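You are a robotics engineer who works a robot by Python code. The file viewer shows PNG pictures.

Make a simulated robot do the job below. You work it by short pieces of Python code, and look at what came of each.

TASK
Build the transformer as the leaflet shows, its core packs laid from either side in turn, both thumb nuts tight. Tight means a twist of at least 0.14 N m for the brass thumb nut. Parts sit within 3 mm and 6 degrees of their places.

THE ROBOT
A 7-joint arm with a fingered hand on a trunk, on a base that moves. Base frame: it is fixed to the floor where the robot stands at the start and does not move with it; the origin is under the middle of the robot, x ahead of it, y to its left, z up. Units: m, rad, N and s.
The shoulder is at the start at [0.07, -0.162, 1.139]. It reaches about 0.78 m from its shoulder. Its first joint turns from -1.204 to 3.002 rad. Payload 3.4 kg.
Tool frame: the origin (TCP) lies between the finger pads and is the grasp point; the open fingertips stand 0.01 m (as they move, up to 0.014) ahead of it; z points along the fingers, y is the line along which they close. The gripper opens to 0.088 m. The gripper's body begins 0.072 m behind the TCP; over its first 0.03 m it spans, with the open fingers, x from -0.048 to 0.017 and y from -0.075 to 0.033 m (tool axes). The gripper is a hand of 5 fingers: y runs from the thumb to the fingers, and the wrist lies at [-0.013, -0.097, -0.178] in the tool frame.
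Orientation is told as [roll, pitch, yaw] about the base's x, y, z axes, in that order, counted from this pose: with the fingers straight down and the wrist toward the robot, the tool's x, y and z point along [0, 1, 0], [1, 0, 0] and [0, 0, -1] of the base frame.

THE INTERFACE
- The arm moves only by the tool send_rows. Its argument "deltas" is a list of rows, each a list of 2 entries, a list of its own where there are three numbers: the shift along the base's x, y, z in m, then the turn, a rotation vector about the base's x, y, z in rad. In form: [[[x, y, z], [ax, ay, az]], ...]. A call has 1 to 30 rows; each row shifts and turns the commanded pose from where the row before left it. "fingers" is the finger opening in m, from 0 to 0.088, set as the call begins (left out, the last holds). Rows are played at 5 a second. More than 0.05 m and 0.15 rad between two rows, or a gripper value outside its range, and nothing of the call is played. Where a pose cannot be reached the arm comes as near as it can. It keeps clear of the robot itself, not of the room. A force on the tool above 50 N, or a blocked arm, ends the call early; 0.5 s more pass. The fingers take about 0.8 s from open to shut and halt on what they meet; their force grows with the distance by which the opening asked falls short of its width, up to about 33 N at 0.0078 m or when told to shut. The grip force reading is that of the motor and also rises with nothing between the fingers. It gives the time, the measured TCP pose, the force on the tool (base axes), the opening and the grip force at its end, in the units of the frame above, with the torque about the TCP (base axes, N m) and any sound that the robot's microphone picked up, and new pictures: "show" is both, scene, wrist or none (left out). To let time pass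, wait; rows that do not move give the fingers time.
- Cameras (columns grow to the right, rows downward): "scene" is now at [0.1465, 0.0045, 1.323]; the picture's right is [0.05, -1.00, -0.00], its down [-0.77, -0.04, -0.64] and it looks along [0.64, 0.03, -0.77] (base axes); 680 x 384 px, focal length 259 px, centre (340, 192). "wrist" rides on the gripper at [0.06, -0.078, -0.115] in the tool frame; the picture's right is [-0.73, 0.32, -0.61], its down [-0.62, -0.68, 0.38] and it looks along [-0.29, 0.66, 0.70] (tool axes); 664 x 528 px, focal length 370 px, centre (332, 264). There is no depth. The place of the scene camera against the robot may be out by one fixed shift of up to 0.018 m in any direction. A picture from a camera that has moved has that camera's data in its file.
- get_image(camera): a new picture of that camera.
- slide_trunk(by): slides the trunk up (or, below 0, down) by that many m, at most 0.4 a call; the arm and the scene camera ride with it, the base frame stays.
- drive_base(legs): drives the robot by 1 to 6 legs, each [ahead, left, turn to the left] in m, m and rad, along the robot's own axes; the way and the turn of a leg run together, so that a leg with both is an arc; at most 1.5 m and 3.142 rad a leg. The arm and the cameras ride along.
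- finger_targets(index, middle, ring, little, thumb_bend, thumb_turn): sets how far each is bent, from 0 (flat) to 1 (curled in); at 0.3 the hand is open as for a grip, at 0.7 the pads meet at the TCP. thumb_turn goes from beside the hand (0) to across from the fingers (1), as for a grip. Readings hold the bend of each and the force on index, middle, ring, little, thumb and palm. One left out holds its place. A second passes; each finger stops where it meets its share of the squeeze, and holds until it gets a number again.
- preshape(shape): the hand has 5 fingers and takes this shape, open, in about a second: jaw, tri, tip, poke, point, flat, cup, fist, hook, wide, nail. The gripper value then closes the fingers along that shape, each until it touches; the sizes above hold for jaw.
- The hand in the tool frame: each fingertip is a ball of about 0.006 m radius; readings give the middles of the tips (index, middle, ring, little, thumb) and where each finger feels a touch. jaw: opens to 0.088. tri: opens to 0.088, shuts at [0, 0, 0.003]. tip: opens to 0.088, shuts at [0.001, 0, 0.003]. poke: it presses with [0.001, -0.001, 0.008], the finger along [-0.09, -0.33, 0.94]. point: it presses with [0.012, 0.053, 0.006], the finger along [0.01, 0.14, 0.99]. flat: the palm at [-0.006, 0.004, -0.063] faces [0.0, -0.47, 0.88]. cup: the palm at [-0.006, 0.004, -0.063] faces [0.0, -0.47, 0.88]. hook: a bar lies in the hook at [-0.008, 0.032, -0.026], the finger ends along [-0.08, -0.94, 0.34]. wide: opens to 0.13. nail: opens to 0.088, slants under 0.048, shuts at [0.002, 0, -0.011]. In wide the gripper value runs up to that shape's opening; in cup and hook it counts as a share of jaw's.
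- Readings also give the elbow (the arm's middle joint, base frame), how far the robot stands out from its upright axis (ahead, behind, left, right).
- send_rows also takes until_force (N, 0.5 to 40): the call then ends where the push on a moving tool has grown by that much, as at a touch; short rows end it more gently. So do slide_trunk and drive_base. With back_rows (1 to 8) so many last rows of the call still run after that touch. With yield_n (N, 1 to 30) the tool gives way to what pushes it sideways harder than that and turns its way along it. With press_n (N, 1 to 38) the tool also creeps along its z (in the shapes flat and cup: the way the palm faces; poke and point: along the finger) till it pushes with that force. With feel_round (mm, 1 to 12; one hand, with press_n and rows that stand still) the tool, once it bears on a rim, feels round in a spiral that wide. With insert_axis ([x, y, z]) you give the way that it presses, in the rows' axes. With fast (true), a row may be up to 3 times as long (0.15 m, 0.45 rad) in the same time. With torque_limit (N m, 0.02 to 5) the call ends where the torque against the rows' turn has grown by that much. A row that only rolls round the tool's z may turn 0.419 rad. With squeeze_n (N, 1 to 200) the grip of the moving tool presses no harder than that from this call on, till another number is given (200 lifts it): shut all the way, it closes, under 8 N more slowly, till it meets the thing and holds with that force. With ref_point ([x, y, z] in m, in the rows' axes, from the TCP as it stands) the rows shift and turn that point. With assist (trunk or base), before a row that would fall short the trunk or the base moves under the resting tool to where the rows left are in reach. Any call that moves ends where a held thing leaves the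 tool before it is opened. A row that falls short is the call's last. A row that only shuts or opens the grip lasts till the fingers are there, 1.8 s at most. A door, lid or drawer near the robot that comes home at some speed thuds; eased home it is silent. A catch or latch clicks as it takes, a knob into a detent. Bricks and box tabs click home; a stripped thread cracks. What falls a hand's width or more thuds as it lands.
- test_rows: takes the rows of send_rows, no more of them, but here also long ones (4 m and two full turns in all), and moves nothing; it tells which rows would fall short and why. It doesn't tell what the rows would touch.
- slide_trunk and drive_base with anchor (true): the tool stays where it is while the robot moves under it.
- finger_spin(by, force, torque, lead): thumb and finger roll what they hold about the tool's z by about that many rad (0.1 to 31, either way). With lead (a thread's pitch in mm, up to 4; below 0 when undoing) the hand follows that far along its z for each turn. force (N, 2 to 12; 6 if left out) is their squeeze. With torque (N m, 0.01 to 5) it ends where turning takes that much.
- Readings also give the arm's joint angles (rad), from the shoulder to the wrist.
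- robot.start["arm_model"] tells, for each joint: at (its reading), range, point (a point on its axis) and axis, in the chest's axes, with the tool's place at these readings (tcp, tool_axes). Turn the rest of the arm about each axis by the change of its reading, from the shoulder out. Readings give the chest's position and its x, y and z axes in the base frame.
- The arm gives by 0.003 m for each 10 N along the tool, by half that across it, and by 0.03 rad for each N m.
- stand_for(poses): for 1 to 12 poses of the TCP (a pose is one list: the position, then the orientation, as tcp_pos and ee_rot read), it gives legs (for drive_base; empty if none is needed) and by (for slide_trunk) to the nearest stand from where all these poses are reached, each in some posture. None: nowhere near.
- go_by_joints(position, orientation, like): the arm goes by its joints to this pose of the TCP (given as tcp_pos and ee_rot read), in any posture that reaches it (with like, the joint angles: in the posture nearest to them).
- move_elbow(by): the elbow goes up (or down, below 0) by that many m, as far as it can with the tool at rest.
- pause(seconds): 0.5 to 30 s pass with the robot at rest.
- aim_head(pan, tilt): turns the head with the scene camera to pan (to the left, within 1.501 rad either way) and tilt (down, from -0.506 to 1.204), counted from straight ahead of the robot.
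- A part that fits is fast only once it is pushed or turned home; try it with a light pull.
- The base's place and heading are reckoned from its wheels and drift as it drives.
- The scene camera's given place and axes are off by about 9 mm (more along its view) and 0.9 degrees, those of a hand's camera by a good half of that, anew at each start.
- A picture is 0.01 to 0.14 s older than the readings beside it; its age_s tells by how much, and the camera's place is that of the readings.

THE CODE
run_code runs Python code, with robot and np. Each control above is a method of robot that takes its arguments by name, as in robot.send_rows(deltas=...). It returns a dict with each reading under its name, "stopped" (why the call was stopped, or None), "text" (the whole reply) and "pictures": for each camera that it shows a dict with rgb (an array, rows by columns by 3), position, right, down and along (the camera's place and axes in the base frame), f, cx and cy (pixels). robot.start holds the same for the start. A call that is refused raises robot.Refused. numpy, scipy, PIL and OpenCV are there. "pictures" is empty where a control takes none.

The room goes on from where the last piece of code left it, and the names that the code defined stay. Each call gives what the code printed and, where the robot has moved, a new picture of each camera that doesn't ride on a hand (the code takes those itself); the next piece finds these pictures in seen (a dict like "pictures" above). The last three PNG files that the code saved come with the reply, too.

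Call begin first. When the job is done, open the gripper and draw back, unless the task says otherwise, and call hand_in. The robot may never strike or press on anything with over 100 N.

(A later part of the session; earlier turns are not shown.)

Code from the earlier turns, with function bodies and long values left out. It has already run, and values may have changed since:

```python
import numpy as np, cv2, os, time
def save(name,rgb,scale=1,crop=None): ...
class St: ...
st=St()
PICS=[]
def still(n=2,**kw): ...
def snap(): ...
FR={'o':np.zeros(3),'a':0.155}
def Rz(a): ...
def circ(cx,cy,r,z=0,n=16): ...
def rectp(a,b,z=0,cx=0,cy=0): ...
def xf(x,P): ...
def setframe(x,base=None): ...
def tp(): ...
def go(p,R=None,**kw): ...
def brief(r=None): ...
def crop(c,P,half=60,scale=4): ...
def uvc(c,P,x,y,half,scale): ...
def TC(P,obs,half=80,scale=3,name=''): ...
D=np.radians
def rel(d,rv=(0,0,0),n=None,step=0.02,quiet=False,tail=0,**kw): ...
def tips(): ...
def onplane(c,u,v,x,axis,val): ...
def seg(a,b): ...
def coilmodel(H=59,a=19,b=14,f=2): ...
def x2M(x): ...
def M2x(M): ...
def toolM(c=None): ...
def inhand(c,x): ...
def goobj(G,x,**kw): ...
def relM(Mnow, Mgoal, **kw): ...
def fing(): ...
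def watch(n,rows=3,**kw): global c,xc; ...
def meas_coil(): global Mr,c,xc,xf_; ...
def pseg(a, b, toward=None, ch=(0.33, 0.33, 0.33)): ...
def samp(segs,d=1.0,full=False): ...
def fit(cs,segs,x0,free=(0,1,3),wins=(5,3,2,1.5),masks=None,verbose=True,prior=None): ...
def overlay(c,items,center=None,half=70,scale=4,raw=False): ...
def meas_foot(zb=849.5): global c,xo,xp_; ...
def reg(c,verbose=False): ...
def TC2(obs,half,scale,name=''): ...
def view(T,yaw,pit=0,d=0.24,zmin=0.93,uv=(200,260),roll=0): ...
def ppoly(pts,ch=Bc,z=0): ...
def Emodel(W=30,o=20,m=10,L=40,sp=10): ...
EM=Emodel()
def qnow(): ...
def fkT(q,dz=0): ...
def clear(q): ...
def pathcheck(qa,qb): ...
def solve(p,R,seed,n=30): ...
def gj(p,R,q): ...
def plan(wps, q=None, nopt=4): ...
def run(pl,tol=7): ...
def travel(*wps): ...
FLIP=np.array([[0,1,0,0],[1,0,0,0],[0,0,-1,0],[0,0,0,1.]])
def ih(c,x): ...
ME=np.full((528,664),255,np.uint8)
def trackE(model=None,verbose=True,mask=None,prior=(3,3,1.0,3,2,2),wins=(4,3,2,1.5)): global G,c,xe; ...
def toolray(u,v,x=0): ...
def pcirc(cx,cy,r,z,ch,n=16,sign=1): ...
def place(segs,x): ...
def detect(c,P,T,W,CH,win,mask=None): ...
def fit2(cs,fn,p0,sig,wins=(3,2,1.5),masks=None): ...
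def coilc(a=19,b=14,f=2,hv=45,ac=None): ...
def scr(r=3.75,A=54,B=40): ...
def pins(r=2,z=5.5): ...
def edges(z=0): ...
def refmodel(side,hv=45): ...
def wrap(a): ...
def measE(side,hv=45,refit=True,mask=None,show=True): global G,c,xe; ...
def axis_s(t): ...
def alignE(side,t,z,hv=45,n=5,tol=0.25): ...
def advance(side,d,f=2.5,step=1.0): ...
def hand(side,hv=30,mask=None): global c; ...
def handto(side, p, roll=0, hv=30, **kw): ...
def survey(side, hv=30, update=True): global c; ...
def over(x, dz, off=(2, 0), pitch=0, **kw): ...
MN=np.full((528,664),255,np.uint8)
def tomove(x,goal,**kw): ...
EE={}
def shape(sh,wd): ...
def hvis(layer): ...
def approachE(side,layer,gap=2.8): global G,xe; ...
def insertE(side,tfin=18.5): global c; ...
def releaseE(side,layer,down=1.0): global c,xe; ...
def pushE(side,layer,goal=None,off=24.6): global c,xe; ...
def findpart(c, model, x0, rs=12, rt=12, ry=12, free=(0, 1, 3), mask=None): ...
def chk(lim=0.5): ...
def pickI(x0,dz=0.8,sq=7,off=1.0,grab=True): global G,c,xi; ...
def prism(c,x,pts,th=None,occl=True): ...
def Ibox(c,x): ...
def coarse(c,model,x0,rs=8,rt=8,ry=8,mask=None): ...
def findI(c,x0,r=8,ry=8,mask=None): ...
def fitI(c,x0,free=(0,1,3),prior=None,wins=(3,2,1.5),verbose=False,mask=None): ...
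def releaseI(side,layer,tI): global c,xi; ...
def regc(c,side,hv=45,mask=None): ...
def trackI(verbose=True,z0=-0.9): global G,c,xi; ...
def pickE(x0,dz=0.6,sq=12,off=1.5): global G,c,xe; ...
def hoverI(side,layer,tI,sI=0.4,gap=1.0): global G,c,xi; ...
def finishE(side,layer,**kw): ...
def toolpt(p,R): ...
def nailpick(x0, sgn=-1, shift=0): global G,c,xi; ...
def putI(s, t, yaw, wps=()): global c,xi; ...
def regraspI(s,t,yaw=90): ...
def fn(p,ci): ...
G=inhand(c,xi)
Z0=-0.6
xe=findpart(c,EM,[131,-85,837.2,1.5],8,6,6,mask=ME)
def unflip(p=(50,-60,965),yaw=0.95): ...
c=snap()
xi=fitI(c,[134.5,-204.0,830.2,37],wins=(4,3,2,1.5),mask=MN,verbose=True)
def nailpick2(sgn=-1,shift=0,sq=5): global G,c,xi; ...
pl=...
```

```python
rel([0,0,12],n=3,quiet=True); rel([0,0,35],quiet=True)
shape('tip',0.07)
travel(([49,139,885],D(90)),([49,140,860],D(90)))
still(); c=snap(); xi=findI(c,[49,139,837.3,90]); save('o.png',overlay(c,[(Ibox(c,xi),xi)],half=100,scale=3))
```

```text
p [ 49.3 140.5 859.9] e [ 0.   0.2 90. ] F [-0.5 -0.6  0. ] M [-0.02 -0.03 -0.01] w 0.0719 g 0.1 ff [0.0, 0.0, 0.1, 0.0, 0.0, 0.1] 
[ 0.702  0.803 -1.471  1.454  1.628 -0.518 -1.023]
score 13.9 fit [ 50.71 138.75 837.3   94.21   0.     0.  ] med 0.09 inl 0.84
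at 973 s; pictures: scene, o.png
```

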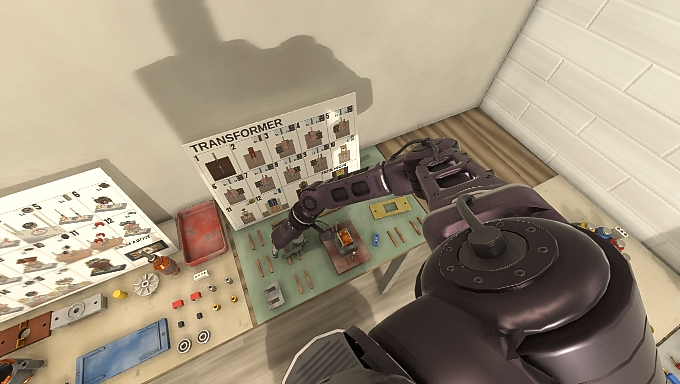

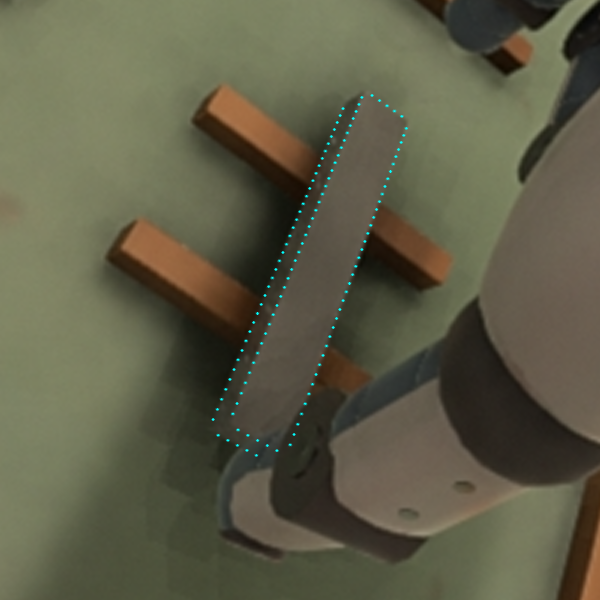

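```python
pickI(xi[:4]); print(Z0)
```

```text
score 13.9 fit [ 50.69 138.82 837.3   94.2    0.     0.  ] med 0.1 inl 0.86
p [ 51.  140.3 837.1] e [-0.2  0.1 94.3] F [0.1 0.3 0.8] M [ 0.01 -0.01  0.01] w 0.0719 g 0.2 ff [0.0, 0.0, 0.0, 0.1, 0.1, 0.0] 
[-1.2   0.09  0.24 -0.01  0.1  -0.08] 0.99
[-0.23 -0.34 -1.    0.02  0.21 -0.11] 0.97
p [ 49.8 138.  838.2] e [-0.2  0.1 94.3] F [-0.1 -0.4  0.2] M [ 0.01 -0.    0.05] w 0.0572 g 6.8 ff [6.0, 0.0, 0.0, 0.0, 5.8, 0.0] 
tips [[0.0, 32.3, 3.9], [-6.5, -1.7, -48.9], [-0.1, -36.2, 2.2]] touch [[-0.5, 28.0, 4.4], None, None, None, [0.1, -31.5, 3.2]] bend [0.46, 1.0, 1.0, 1.0, 0.42, 0.99]
980.2 abs [ 50.2 136.  844.4  94.2   0.1   0.1] in hand [-3.04 -0.28 -0.9  -0.05  0.29  0.  ] 0.9
981.1 abs [ 50.2 136.2 859.9  94.1   0.5   0.1] in hand [-3.15 -0.28 -0.9  -0.05  0.73 -0.  ] 0.96
-0.6
at 981 s; pictures: scene, o.png
```

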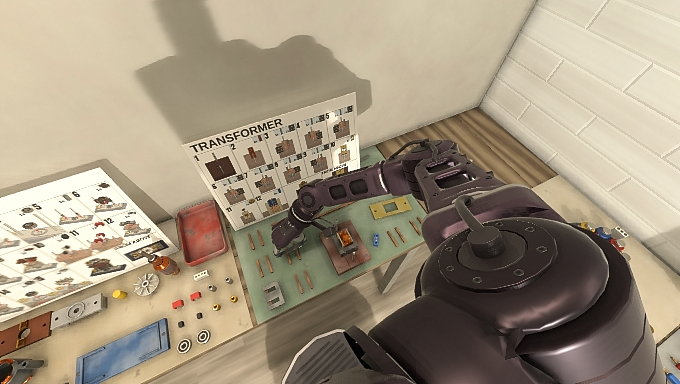

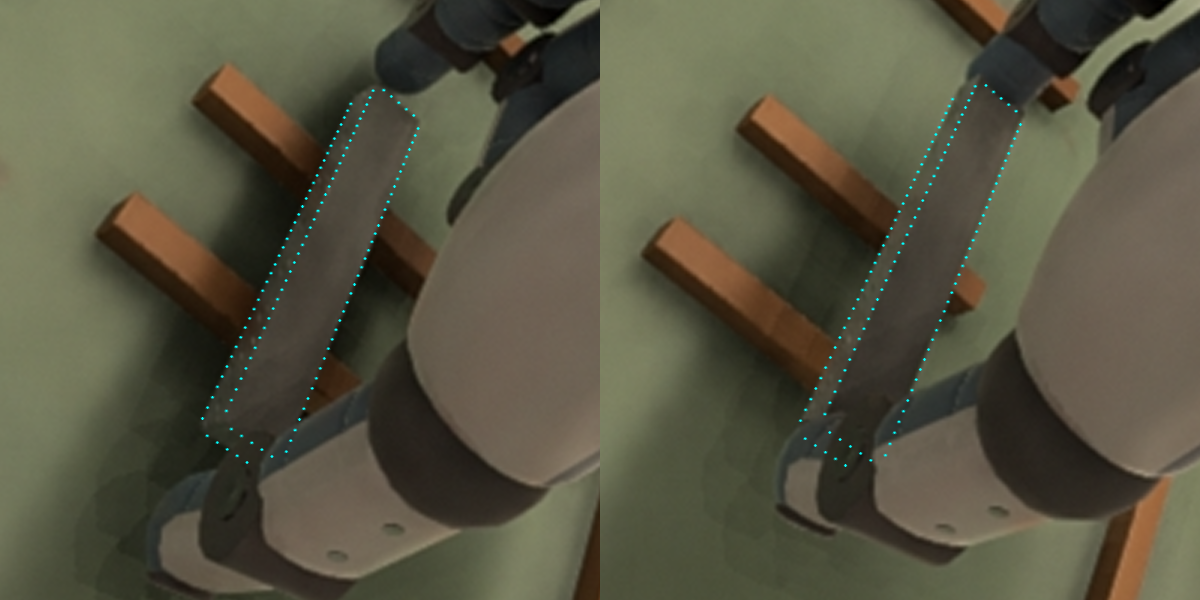

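```python
Z0=-1.0
travel(([40,130,940],D(94)),([10,90,950],2.0),([0,70,950],2.6),([0,50,940],np.pi),([-0.5,42,902],np.pi))
ok=hoverI('L',6,20.6); print(ok)
```

```text
p [ -0.   43.6 901. ] e [ -0.2  -0.2 180. ] F [0.8 0.2 0.3] M [-0.01 -0.01 -0.02] w 0.0571 g 6.8 ff [5.9, 0.0, 0.0, 0.0, 5.9, 0.1] 
[ 1.241  0.721 -2.176  1.457  1.99  -1.127 -2.384]
987.1 abs [   3.1   43.4  900.2 -179.9    0.8   -0.1] in hand [-3.34 -0.46 -1.    0.08  1.03 -0.  ] 0.97
p [ -0.4  22.9 889.8] e [ -0.2  -0.2 180. ] F [ 0.5  0.2 -0.4] M [ 0.03 -0.01  0.03] w 0.0561 g 7.6 ff [6.2, 0.0, 0.0, 0.0, 6.2, 0.1] 
[   1.72   21.53  889.16 -179.85    0.81   -0.12] [0.13 1.03] 0.0561
[  2.02  20.12 884.9  179.69   0.79  -0.16] [0.16 1.02] 0.0565
[  2.4   20.65 885.19 179.69   0.84  -0.18] [0.11 1.04] 0.0565
True
at 991 s; pictures: scene, a.png
```

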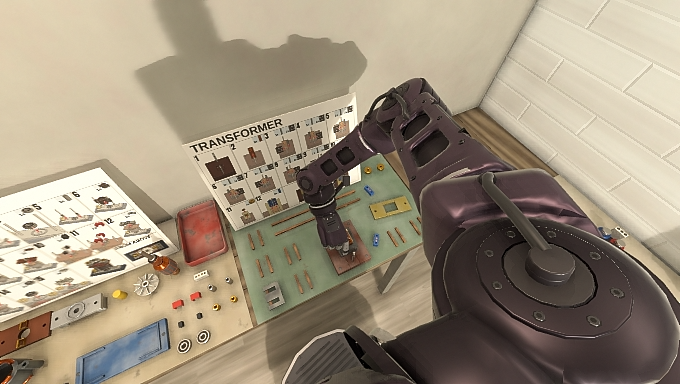

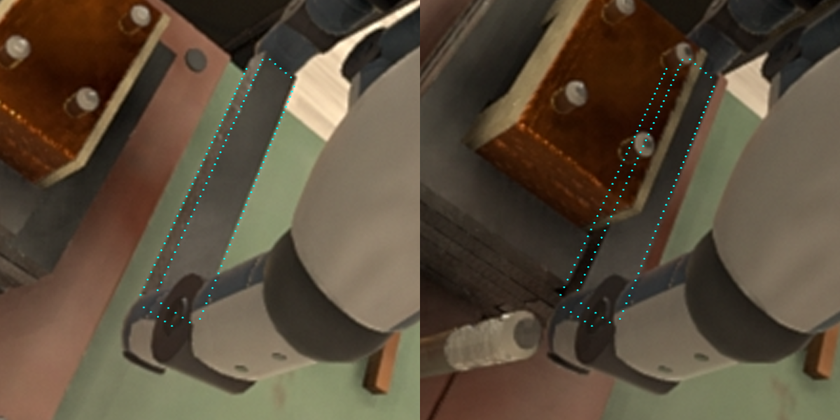

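```python
releaseI('L',6,20.6); print(c['i'])
```

```text
p [ -0.5  20.6 886.8] e [ -0.2  -0.1 179.6] F [-0.6  0.2 -0.5] M [-0.01 -0.01  0.02] w 0.0682 g 0.1 ff [0.0, 0.0, 0.0, 0.0, 0.1, 0.0] 
pic [0.82 0.75 0.28 0.  ] coil [ 0.66 -0.44  0.1 ] 0.14
fit [  0.94  21.18 884.5  179.44   0.     0.  ] med 0.08 inl 0.83
297
at 995 s; pictures: scene, o.png
```

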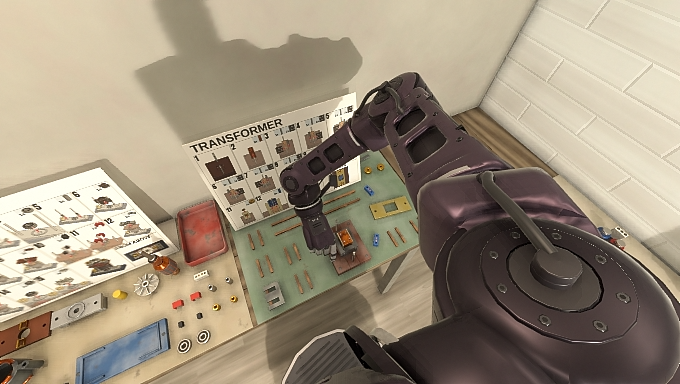

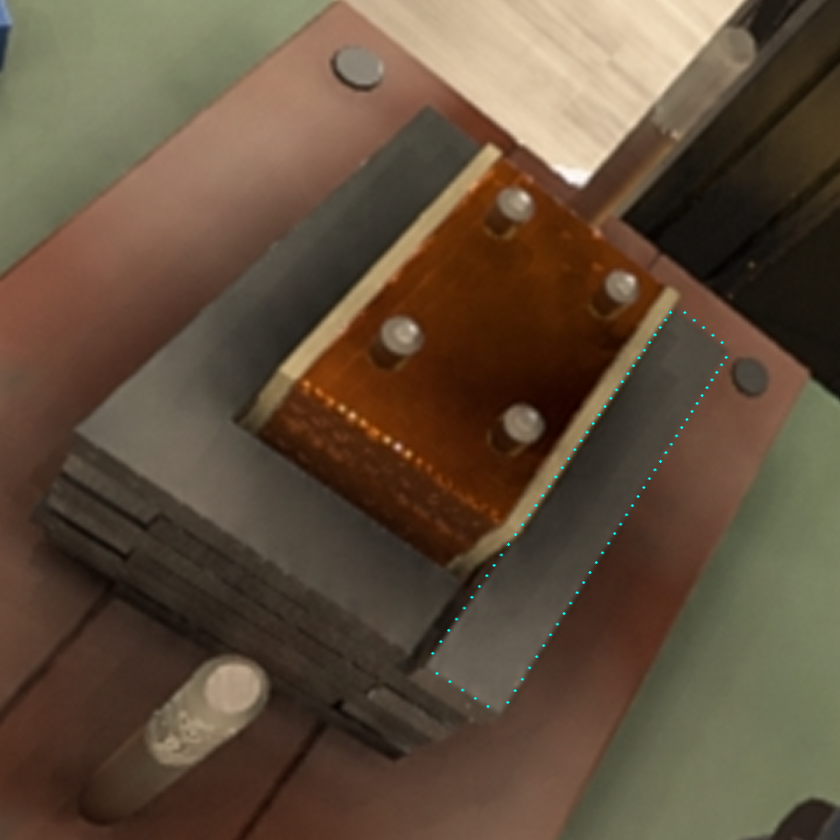

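```python
x=EE['E1']; print(x)
wps=(([0,65,945],np.pi),([0,70,950],2.6),([10,90,955],1.5),([10,170,940],0.4),([x[0]+1.5,x[1],900],0),([x[0]+1.5,x[1],865],0))
pl=plan(wps+(([x[0]+1.5,x[1],837],0),))
for a,q,ok,e in pl:
    if e or not ok: print(a.round(1),q.round(2),ok,np.round(clear(q)))
```

```text
[-37.2043 217.7254 837.3175  -0.0741   0.       0.    ]
[  0.   65.  945.    3.1   0. ] [ 1.37  0.72 -2.21  1.6   2.02 -1.14 -2.27] True [110. 931.]
[  0.   70.  950.    2.6   0. ] [ 1.25  0.91 -2.01  1.66  2.04 -1.   -1.92] True [119. 936.]
[ 10.   90.  955.    1.5   0. ] [ 0.8   1.16 -1.54  1.95  1.39 -0.5  -0.62] True [157. 941.]
[ 10.  170.  940.    0.4   0. ] [ 0.81  0.81 -1.74  2.13  0.04 -1.22  1.55] True [140. 926.]
[-35.7 217.7 900.    0.    0. ] [-0.26  0.05 -0.56  1.97 -0.56 -1.27  0.82] True [170. 886.]
[-35.7 217.7 865.    0.    0. ] [-0.3  -0.02 -0.47  1.84 -0.6  -1.1   0.8 ] True [161. 851.]
[-35.7 217.7 837.    0.    0. ] [-0.26  0.02 -0.51  1.72 -0.61 -1.04  0.91] True [154. 823.]
at 995 s; pictures: none, as the robot has not moved
```

```python
travel(*wps[:5]); shape('tri',0.072); travel(wps[5])
pickE(x,dz=1.3)
```

```text
p [-36.5 217.4 899.9] e [0.3 0.1 0.1] F [ 0.4  0.  -0.4] M [-0.02  0.    0.01] w 0.0683 g 0.1 ff [0.0, 0.0, 0.0, 0.0, 0.0, 0.1] 
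[-0.253  0.063 -0.56   1.977 -0.543 -1.276  0.826]
p [-36.1 217.6 866.3] e [0.3 0.1 0.1] F [-0.3  0.6  0.1] M [0.04 0.   0.  ] w 0.0718 g 0.0 ff [0.0, 0.1, 0.1, 0.1, 0.0, 0.0] 
[-0.269  0.033 -0.52   1.843 -0.572 -1.136  0.855]
score 10.3 fit [-36.43 218.29 837.32   0.21   0.     0.  ] med 0.12 inl 0.77
p [-36.4 217.7 838.8] e [-0.5 -0.2  0.4] F [0.5 0.1 0.2] M [-0.02  0.    0.01] w 0.0718 g 0.0 ff [0.0, 0.0, 0.1, 0.0, 0.0, 0.0] 
[-1.08 -0.17 -1.05 -0.26  0.38  0.17] 0.77
p [-36.4 217.6 838.6] e [-0.5 -0.2  0.4] F [-0.6 -0.1  0. ] M [-0.01  0.04  0.  ] w 0.055 g 12.1 ff [5.5, 6.1, 0.0, 0.0, 11.7, 0.1] 
tips [[7.2, 34.0, 4.0], [-7.1, 34.1, 2.4], [0.3, -34.0, 2.1]] touch [[6.9, 29.2, 4.6], [-6.8, 30.2, 2.5], None, None, [-0.2, -29.9, 2.7]] bend [0.44, 0.45, 1.0, 1.0, 0.46, 0.99]
1018.1 abs [-36.7 218.5 845.5   1.1   0.9  -4.3] in hand [-1.33 -0.14 -0.98  0.63  1.32 -4.15] 0.48
1018.9 abs [-35.9 218.4 862.   -0.1  -0.3   0.2] in hand [-0.05 -0.25 -1.05 -0.54  0.12  0.25] 0.62
at 1019 s; pictures: scene, o.png
```

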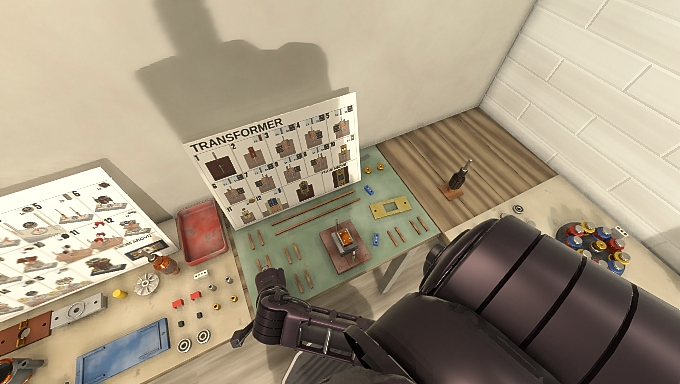

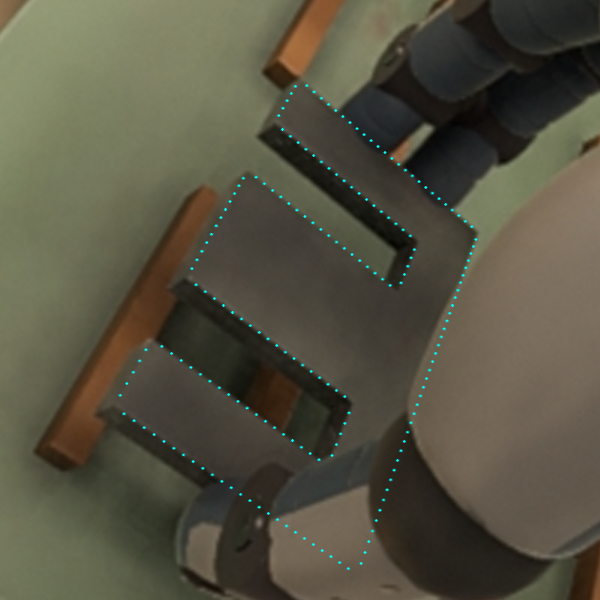

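```python
travel(([-30,210,920],0),([10,170,940],0.4),([10,90,955],1.5),([0,70,950],2.6),([0,58,940],np.pi),([0,55,905],np.pi))
still(); 
for k in range(2): trackE(prior=(1.5,1.5,0.4,1.5,1.5,1.5))
fing()
save('o.png',overlay(c,[(EM,xe)],center=(280,320),half=(140,140),scale=3.2))
```

```text
p [  1.   56.  905.2] e [   0.1    0.1 -179.9] F [-0.5 -0.3 -0.9] M [ 0.02 -0.    0.03] w 0.0549 g 11.6 ff [5.2, 6.1, 0.0, 0.1, 11.5, 0.0] 
[ 1.239  0.707 -2.145  1.477  1.97  -1.145 -2.337]
1032.7 abs [  0.6  55.4 903.6 179.2   0.4   0.4] in hand [ 0.1   0.63 -1.1  -0.8   0.44  0.58] 0.53
1032.7 abs [  0.6  55.5 903.6 179.2   0.5   0.4] in hand [ 0.11  0.61 -1.13 -0.78  0.5   0.58] 0.53
tips [[7.2, 34.0, 4.0], [-7.3, 34.1, 2.5], [1.2, -33.2, 3.3]] touch [[6.7, 29.9, 3.9], [-6.7, 29.7, 3.0], None, None, [0.5, -29.9, 2.3]] bend [0.44, 0.45, 1.0, 1.0, 0.46, 0.99]
at 1033 s; pictures: scene, o.png
```

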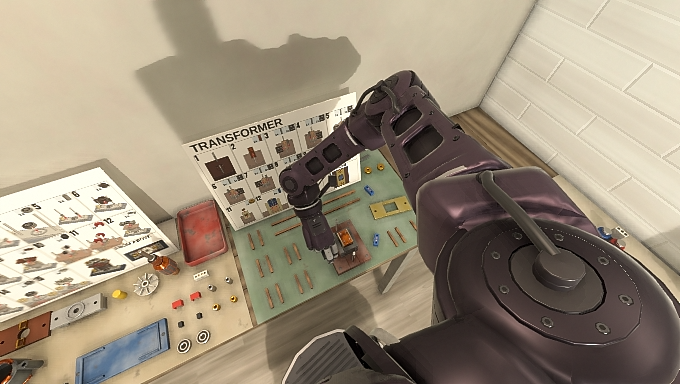

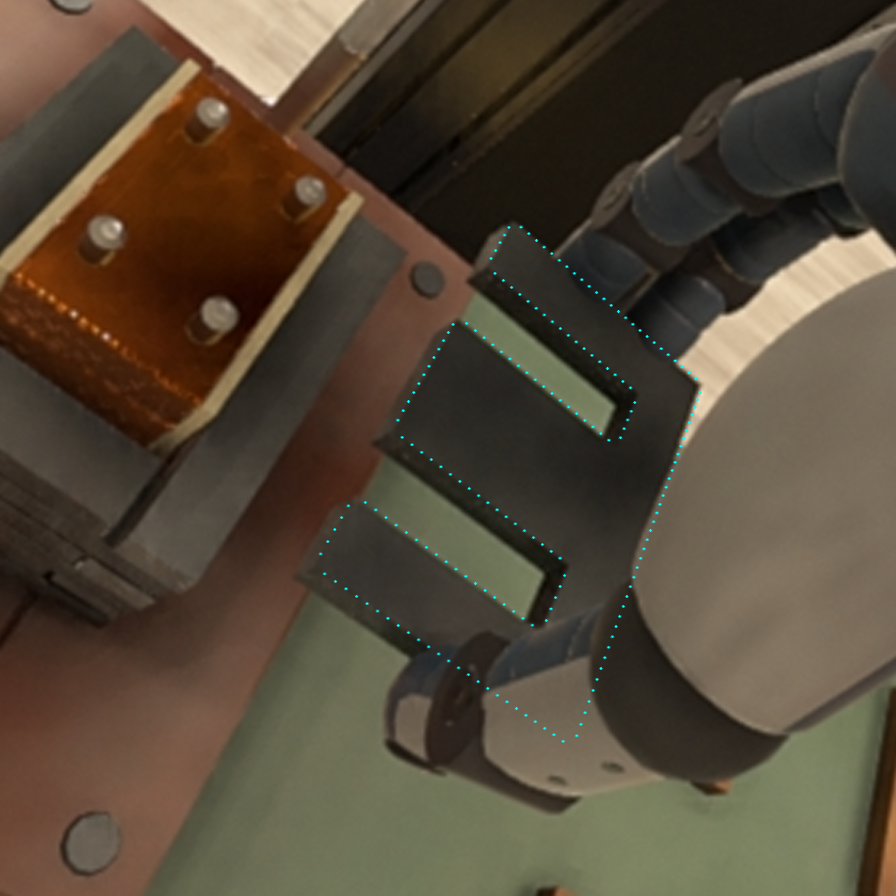

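```python
EP=[tuple(s_[0][:2]) for s_ in EM]; print(np.round(EP,2))
area=0.5*sum(EP[i][0]*EP[(i+1)%12][1]-EP[i][1]*EP[(i+1)%12][0] for i in range(12)); print(area)
if area<0: EP=EP[::-1]
x1=fit([c],prism(c,xe,EP),xe,free=range(6),wins=(2,1.5),masks=[ME],prior=(1.5,1.5,0.5,1.5,1.5,1.5)); print(ih(c,x1))
save('o.png',overlay(c,[(prism(c,x1,EP),x1)],half=(100,100),scale=4.5))
```

```text
[[-30.   -18.33]
 [ 30.   -18.33]
 [ 30.    21.67]
 [ 20.    21.67]
 [ 20.    -8.33]
 [ 10.    -8.33]
 [ 10.    21.67]
 [-10.    21.67]
 [-10.    -8.33]
 [-20.    -8.33]
 [-20.    21.67]
 [-30.    21.67]]
1799.9999999999998
fit [ -0.05  55.93 902.68 179.37  -0.19  -0.54] med 0.19 inl 0.75
[ 0.76  0.15 -2.01 -0.6  -0.18 -0.38]
at 1033 s; pictures: o.png
```

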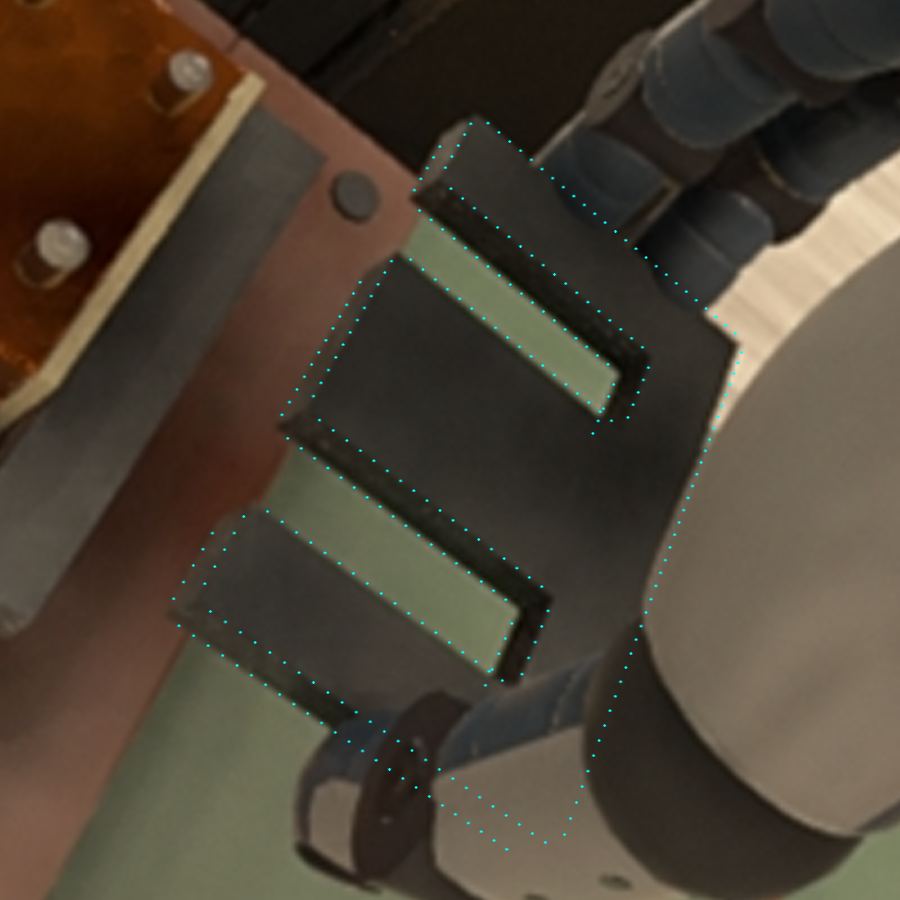

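```python
G=FLIP@x2M((np.array([0.76,0.15,-2.01,-0.6,-0.18,-0.38])+np.array([0.11,0.61,-1.13,-0.78,0.5,0.58]))/2)
ok=approachE('L',7,gap=2.5); print(ok, ih(c,xe), M2x(np.linalg.inv(c['TM']@FLIP)@x2M(xe)).round(2))
```

```text
1033.2 abs [  0.3  55.7 903.1 179.2   0.4   0.1] in hand [ 0.42  0.37 -1.59 -0.73  0.39  0.25] 0.53
pic [ 0.87  1.51 -0.02 -0.05] coil [ 0.72 -0.39  0.13] 0.13
p [  2.3  41.9 895.8] e [  -0.5   -0.1 -179. ] F [-0.7 -1.3 -0.5] M [0.01 0.01 0.02] w 0.0549 g 12.2 ff [5.2, 6.2, 0.0, 0.0, 11.4, 0.0] 
reg [-0.12  0.57  0.27  0.11] [0.13 1.1 ] pred [   1.18   41.28  893.7  -179.8    -0.16    0.18] E [   1.19   41.33  893.66 -179.62    0.1     0.14] 0.64
  tip err 0.66 yaw err 0.25
reg [1.01 0.86 0.04 0.04] [0.14 1.08] pred [   0.31   39.03  892.93 -179.81   -0.15    0.18] E [   0.34   38.97  892.95 -179.6    -0.1     0.18] 0.69
  tip err -0.19 yaw err 0.27
True [ 1.38  1.28 -1.59 -0.56  0.44  0.24] [ 0.39  0.43 -1.56 -0.52  0.44  0.24]
at 1036 s; pictures: scene, o.png
```

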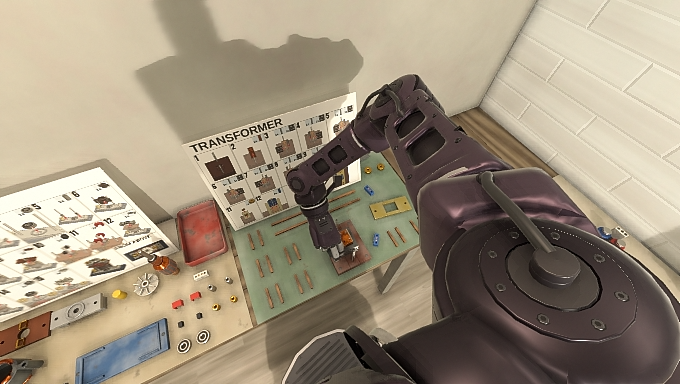

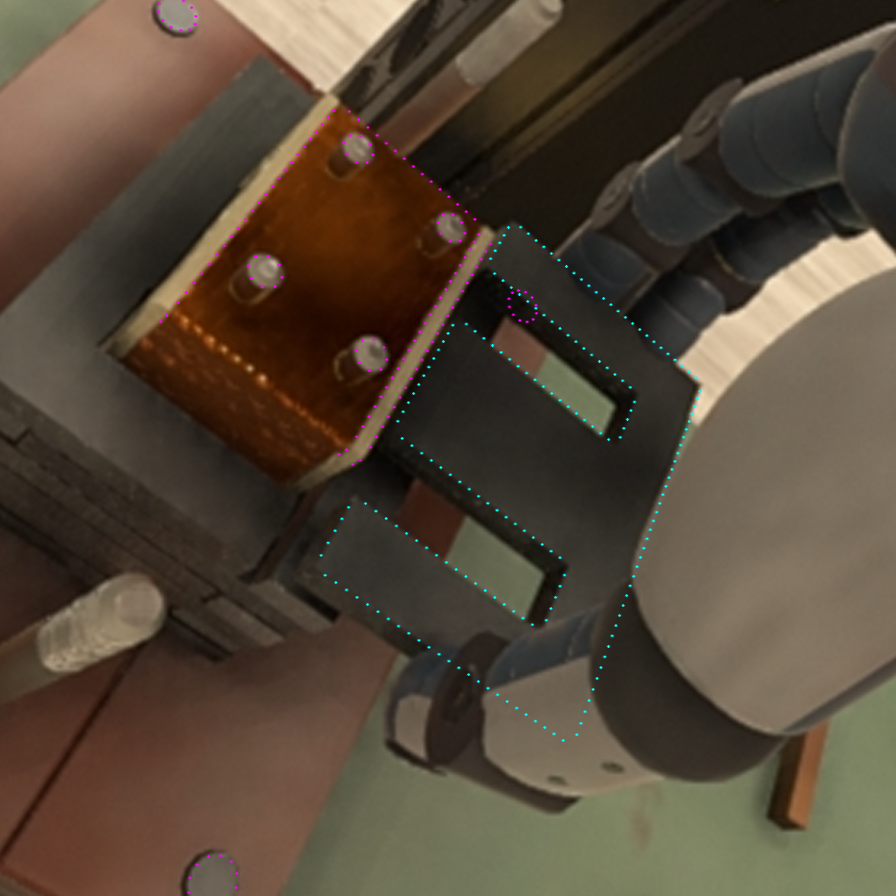

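```python
r=still(5); print(r['text']); print([k for k in r])
```

```text
time: 1036.6
tcp_pos: [0.4241, 0.1461, 0.8939]
ee_rot: [-0.009, -0.001, -2.977]
wrist_force: [-0.6, 0.7, -1.7]
mean force: [0.36, 0.05, -0.8]
moment: [-0.03, -0.01, -0.01]
grip_width: 0.0549
grasp_force: 12.4
shape: tri
bend: [0.44, 0.45, 1.0, 1.0, 0.46, 0.99]
finger forces: [5.3, 6.1, 0.1, 0.0, 11.3, 0.1]
fingertips: [[0.0072, 0.034, 0.004], [-0.0073, 0.0341, 0.0025], [-0.0205, -0.0039, -0.0557], [-0.031, -0.0043, -0.0591], [0.0012, -0.0332, 0.0033]]
touch: [[0.0073, 0.03, 0.004], [-0.0065, 0.0301, 0.0033], -, -, [0.0012, -0.0289, 0.0032]]
joint angles: [1.21, 0.726, -2.138, 1.436, 1.965, -1.147, -2.405]
elbow: [0.4445, 0.0128, 1.2674]
joints allow a turn about the tool's z of: [2.793, -1.92]
trunk travel left (down, up): [-0.857, 0.083]
robot x, y, heading: [0.0327, 0.2215, 0.392]
stands out: [0.485, 0.261, 0.261, 0.427]
chest position: [0.0368, 0.2208, 1.3691]
chest axes: [[0.9242, 0.3818, -0.0008], [-0.3818, 0.9242, 0.0019], [0.0014, -0.0014, 1.0]]
head pan, tilt: [-0.7, 1.002]
['stopped', 'text', 'time', 'tcp_pos', 'ee_rot', 'wrist_force', 'mean force', 'moment', 'grip_width', 'grasp_force', 'shape', 'bend', 'finger forces', 'fingertips', 'touch', 'joint angles', 'elbow', "joints allow a turn about the tool's z of", 'trunk travel left (down, up)', 'robot x, y, heading', 'stands out', 'chest position', 'chest axes', 'head pan, tilt', 'pictures']
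at 1037 s; pictures: scene
```

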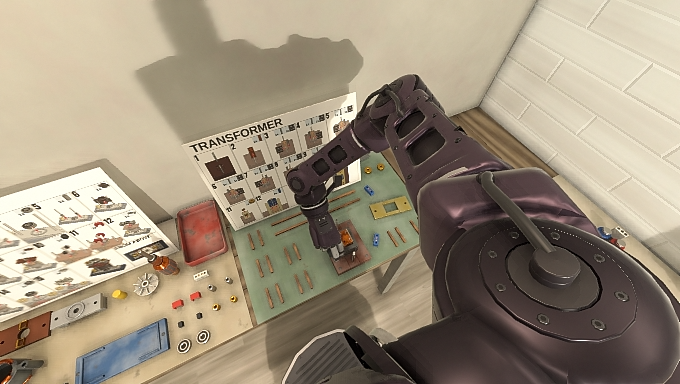

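```python
def mf(): return np.array(st.r['mean force'])@Rz(FR['a'])
for k in range(6):
    rel([0,0,-0.6],n=1,tail=6,quiet=True)
    measE('L',hvis(7)); print('   F',mf().round(2),'hand z',c['TM'][2,3].round(2))
    if mf()[2]>0.1: break
```

```text
reg [0.77 0.64 0.24 0.03] [0.13 1.06] pred [   0.26   38.85  892.21 -179.79   -0.19    0.22] E [   0.28   38.93  892.15 -179.72    0.01    0.22] 0.68
   F [ 0.13  0.14 -0.9 ] hand z 893.8
reg [0.73 0.63 0.18 0.03] [0.12 1.08] pred [   0.3    38.81  892.26 -179.79   -0.19    0.22] E [   0.32   38.94  892.2  -179.75   -0.07    0.16] 0.68
   F [-0.18  0.19 -0.69] hand z 893.85
reg [0.97 0.7  0.58 0.04] [0.12 1.07] pred [   0.38   38.49  891.56 -179.78   -0.13    0.21] E [   0.34   39.11  891.48 -179.72   -0.24    0.17] 0.67
   F [ 0.03  0.18 -1.08] hand z 893.15
reg [0.54 1.38 0.19 0.07] [0.11 1.1 ] pred [  -0.1    39.54  890.76 -179.8    -0.11    0.16] E [  -0.11   39.42  890.77 -179.69    0.16    0.3 ] 0.67
   F [ 0.19 -0.05 -0.71] hand z 892.35
reg [0.37 0.85 0.31 0.07] [0.12 1.08] pred [  -0.09   39.04  889.74 -179.82   -0.08    0.17] E [  -0.05   39.26  889.67 -180.69    0.04    0.14] 0.61
   F [ 0.12 -0.13 -0.64] hand z 891.33
reg [0.37 0.9  0.27 0.03] [0.13 1.06] pred [  -0.07   38.77  889.29 -179.81   -0.07    0.1 ] E [  -0.08   39.56  889.27 -180.97    0.52   -0.14] 0.63
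   F [ 0.    0.01 -0.41] hand z 890.88
at 1046 s; pictures: scene, o.png
```

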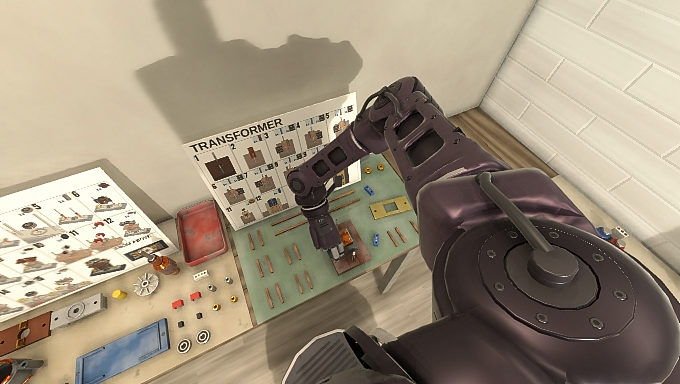

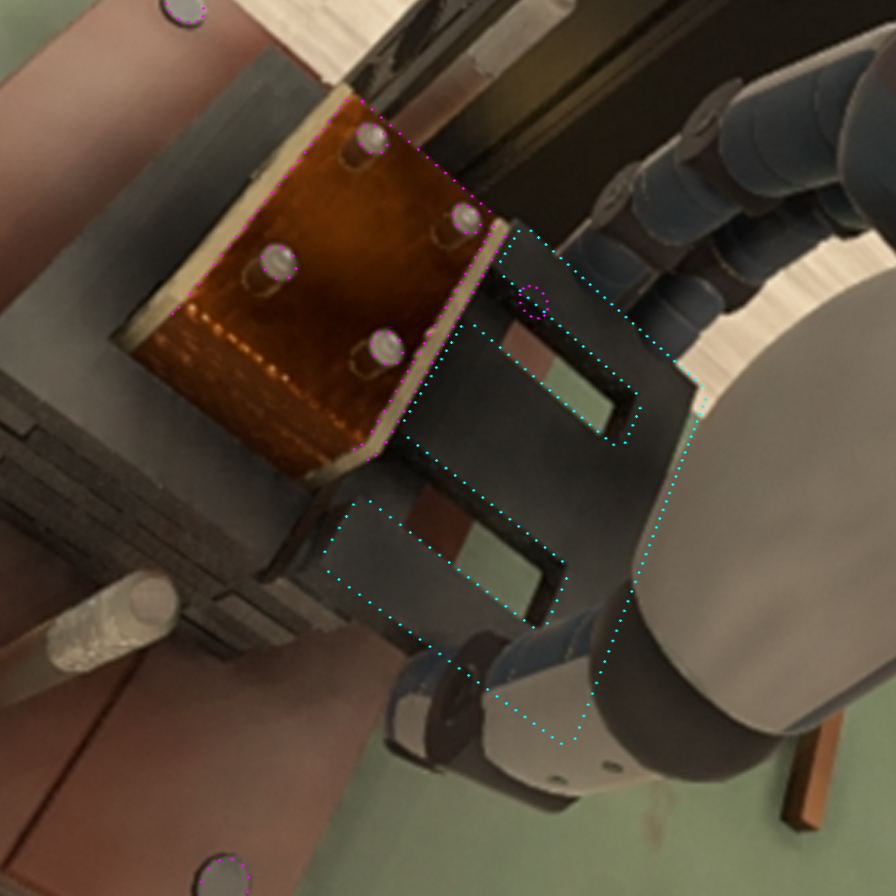

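```python
n=len(PICS); ims=[]
for i in (n-7,n-3,n-2,n-1):
    im=overlay(PICS[i],[],center=(300,335),half=(75,85),scale=4,raw=True).astype(float)
    im=np.clip((im/255)**0.6*330,0,255).astype(np.uint8)
    for x_ in range(0,600,100): cv2.line(im,(x_,0),(x_,680),(0,255,255),1)
    for y_ in range(0,680,100): cv2.line(im,(0,y_),(600,y_),(0,255,255),1)
    ims.append(im)
save('a.png',np.vstack([np.hstack(ims[:2]),np.hstack(ims[2:])]))
```

```text
at 1046 s; pictures: a.png
```

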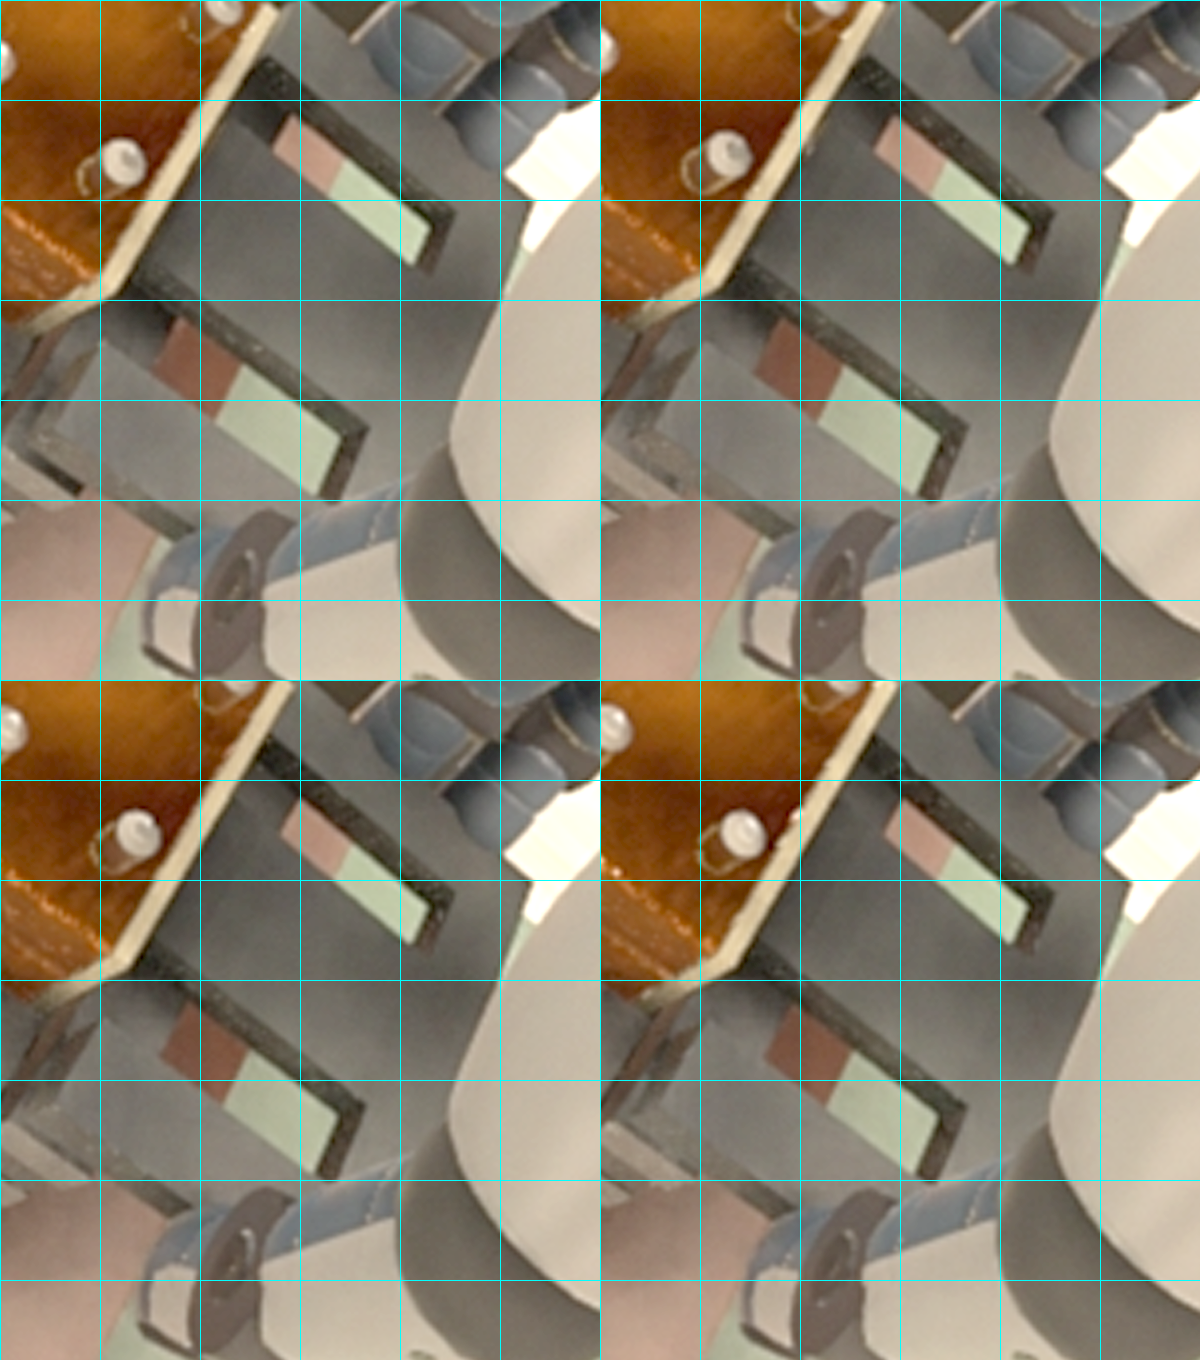

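```python
rel([0.6,0,1.4],n=1,tail=3,quiet=True)
for k in range(5):
    measE('L',hvis(7),refit=False); hz=c['TM'][2,3]
    tip=(x2M(xe)@[0,21.67,0,1]); es=tip[0]-axis_s(tip[1]); print('  hz %.2f es %.2f'%(hz,es))
    if abs(es)<0.25 and abs(hz-892.15)<0.3: break
    rel([-es*0.8,0,(892.15-hz)*0.8],n=1,tail=3,quiet=True)
```

```text
reg [ 0.79  1.3  -0.13  0.02] [0.17 1.06] pred [   0.21   38.91  890.73 -179.76   -0.14    0.18] E [   0.21   38.91  890.73 -179.76   -0.14    0.18] 1.06
  hz 892.32 es -0.38
reg [ 0.74  1.34 -0.16  0.03] [0.14 1.08] pred [   0.32   38.82  890.75 -179.81   -0.13    0.18] E [   0.32   38.82  890.75 -179.81   -0.13    0.18] 1.08
  hz 892.35 es -0.28
reg [ 0.77  1.34 -0.12  0.04] [0.13 1.09] pred [   0.77   39.    890.22 -179.79   -0.14    0.17] E [   0.77   39.    890.22 -179.79   -0.14    0.17] 1.09
  hz 891.82 es 0.17
reg [0.47 0.77 0.24 0.04] [0.12 1.09] pred [   0.9    38.97  890.35 -179.81   -0.16    0.19] E [   0.9    38.97  890.35 -179.81   -0.16    0.19] 1.09
  hz 891.95 es 0.29
reg [0.51 0.73 0.3  0.07] [0.13 1.07] pred [   0.89   39.01  890.3  -179.81   -0.16    0.19] E [   0.89   39.01  890.3  -179.81   -0.16    0.19] 1.07
  hz 891.89 es 0.28
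at 1051 s; pictures: scene, o.png
```

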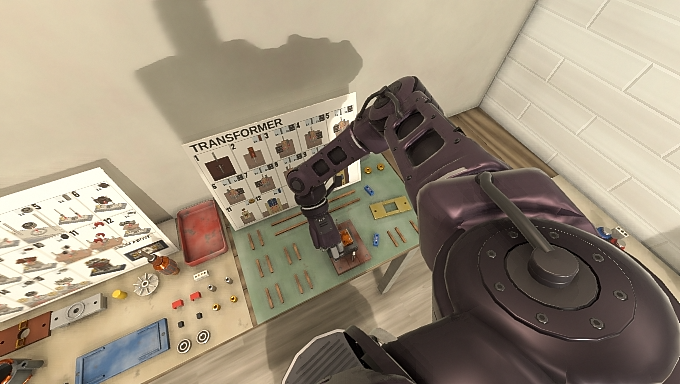

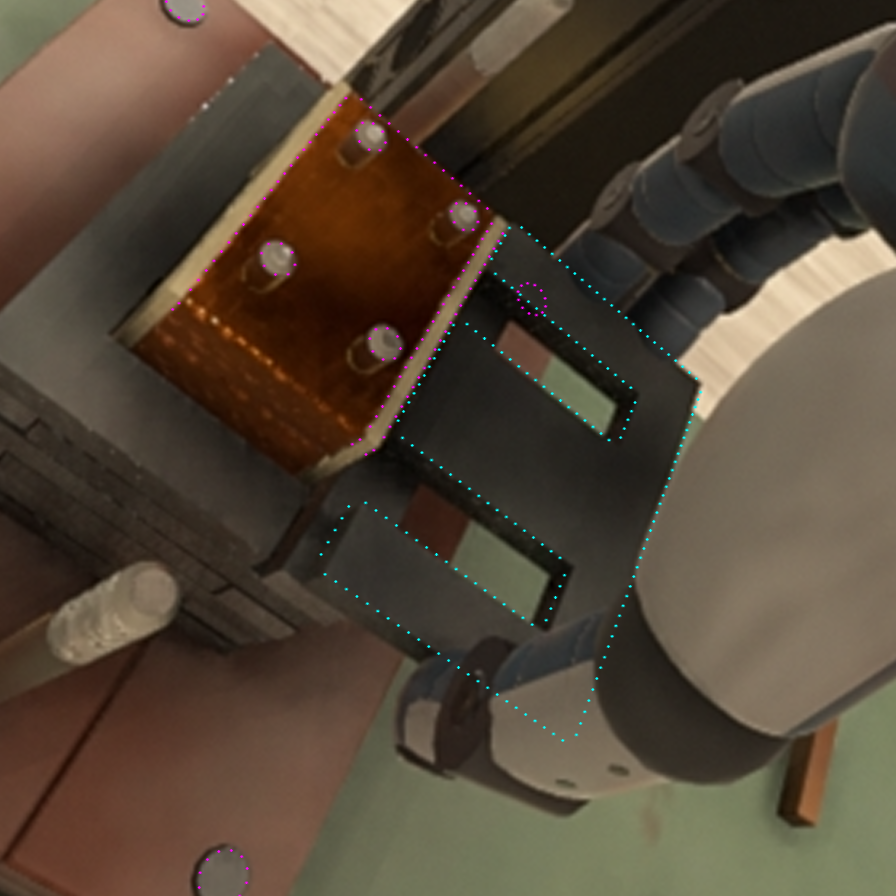

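```python
for i in range(len(PICS)-13,len(PICS)): print(i,(np.array(PICS[i]['r']['fingertips'])[[0,1,4]]*1000).round(1).tolist(),PICS[i]['r']['finger forces'])
still(4); fing(); print(mf())
c=snap(); regc(c,'L',hvis(7)); xp=M2x(c['TM']@G)
x1=fit([c],prism(c,xp,EP),xp,free=range(6),wins=(3,2,1.5),masks=[ME],prior=(1.5,1.5,0.4,1.5,1.5,1.5)); print(xp.round(2))
im=overlay(c,[(prism(c,x1,EP),x1)],half=(100,100),scale=4.5); save('o.png',np.clip((im/255)**0.6*300,0,255).astype(np.uint8))
```

```text
307 [[7.2, 34.0, 4.0], [-7.3, 34.1, 2.5], [1.2, -33.2, 3.3]] [5.2, 6.2, 0.0, 0.0, 11.4, 0.0]
308 [[7.2, 34.0, 4.0], [-7.3, 34.1, 2.5], [1.2, -33.2, 3.3]] [5.1, 6.0, 0.1, 0.1, 11.4, 0.0]
309 [[7.2, 34.0, 4.0], [-7.3, 34.1, 2.5], [1.2, -33.2, 3.3]] [5.2, 6.2, 0.0, 0.0, 11.5, 0.1]
310 [[7.2, 34.0, 4.0], [-7.3, 34.1, 2.5], [0.3, -33.6, 2.8]] [5.1, 6.3, 0.0, 0.1, 11.6, 0.0]
311 [[7.2, 34.0, 4.0], [-7.3, 34.1, 2.5], [0.3, -33.6, 2.8]] [5.3, 6.0, 0.0, 0.0, 11.5, 0.1]
312 [[7.2, 34.0, 4.0], [-7.3, 34.1, 2.5], [0.9, -34.3, 3.4]] [5.4, 5.8, 0.0, 0.0, 11.3, 0.0]
313 [[7.2, 34.0, 4.0], [-7.3, 34.1, 2.5], [0.9, -34.3, 3.4]] [5.4, 5.9, 0.0, 0.0, 11.3, 0.0]
314 [[7.2, 34.0, 4.0], [-7.3, 34.1, 2.5], [0.9, -34.3, 3.4]] [5.4, 6.1, 0.1, 0.0, 11.4, 0.1]
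315 [[7.2, 34.0, 4.0], [-7.3, 34.1, 2.5], [0.9, -34.3, 3.4]] [5.4, 6.2, 0.0, 0.0, 11.5, 0.1]
316 [[7.2, 34.0, 4.0], [-7.3, 34.1, 2.5], [0.9, -34.3, 3.4]] [5.4, 6.1, 0.0, 0.1, 11.4, 0.0]
317 [[7.2, 34.0, 4.0], [-7.3, 34.1, 2.5], [0.9, -34.3, 3.4]] [5.4, 6.1, 0.0, 0.0, 11.4, 0.1]
318 [[7.2, 34.0, 4.0], [-7.3, 34.1, 2.5], [0.9, -34.3, 3.4]] [5.4, 6.2, 0.0, 0.1, 11.3, 0.1]
319 [[7.2, 34.0, 4.0], [-6.3, 33.8, 3.7], [-0.5, -33.1, 2.2]] [5.0, 6.9, 0.1, 0.1, 12.0, 0.0]
tips [[7.2, 34.0, 4.0], [-6.9, 33.4, 3.3], [0.0, -33.7, 3.9]] touch [[7.7, 30.1, 3.9], [-7.1, 29.6, 3.3], None, None, [0.3, -29.7, 2.5]] bend [0.45, 0.45, 1.0, 1.0, 0.47, 0.99]
[ 0.1605 -0.145  -1.06  ]
fit [   0.95   38.96  890.23 -179.14   -0.72    0.22] med 0.23 inl 0.64
[   0.85   38.99  890.3  -179.8    -0.16    0.19]
at 1052 s; pictures: scene, o.png
```

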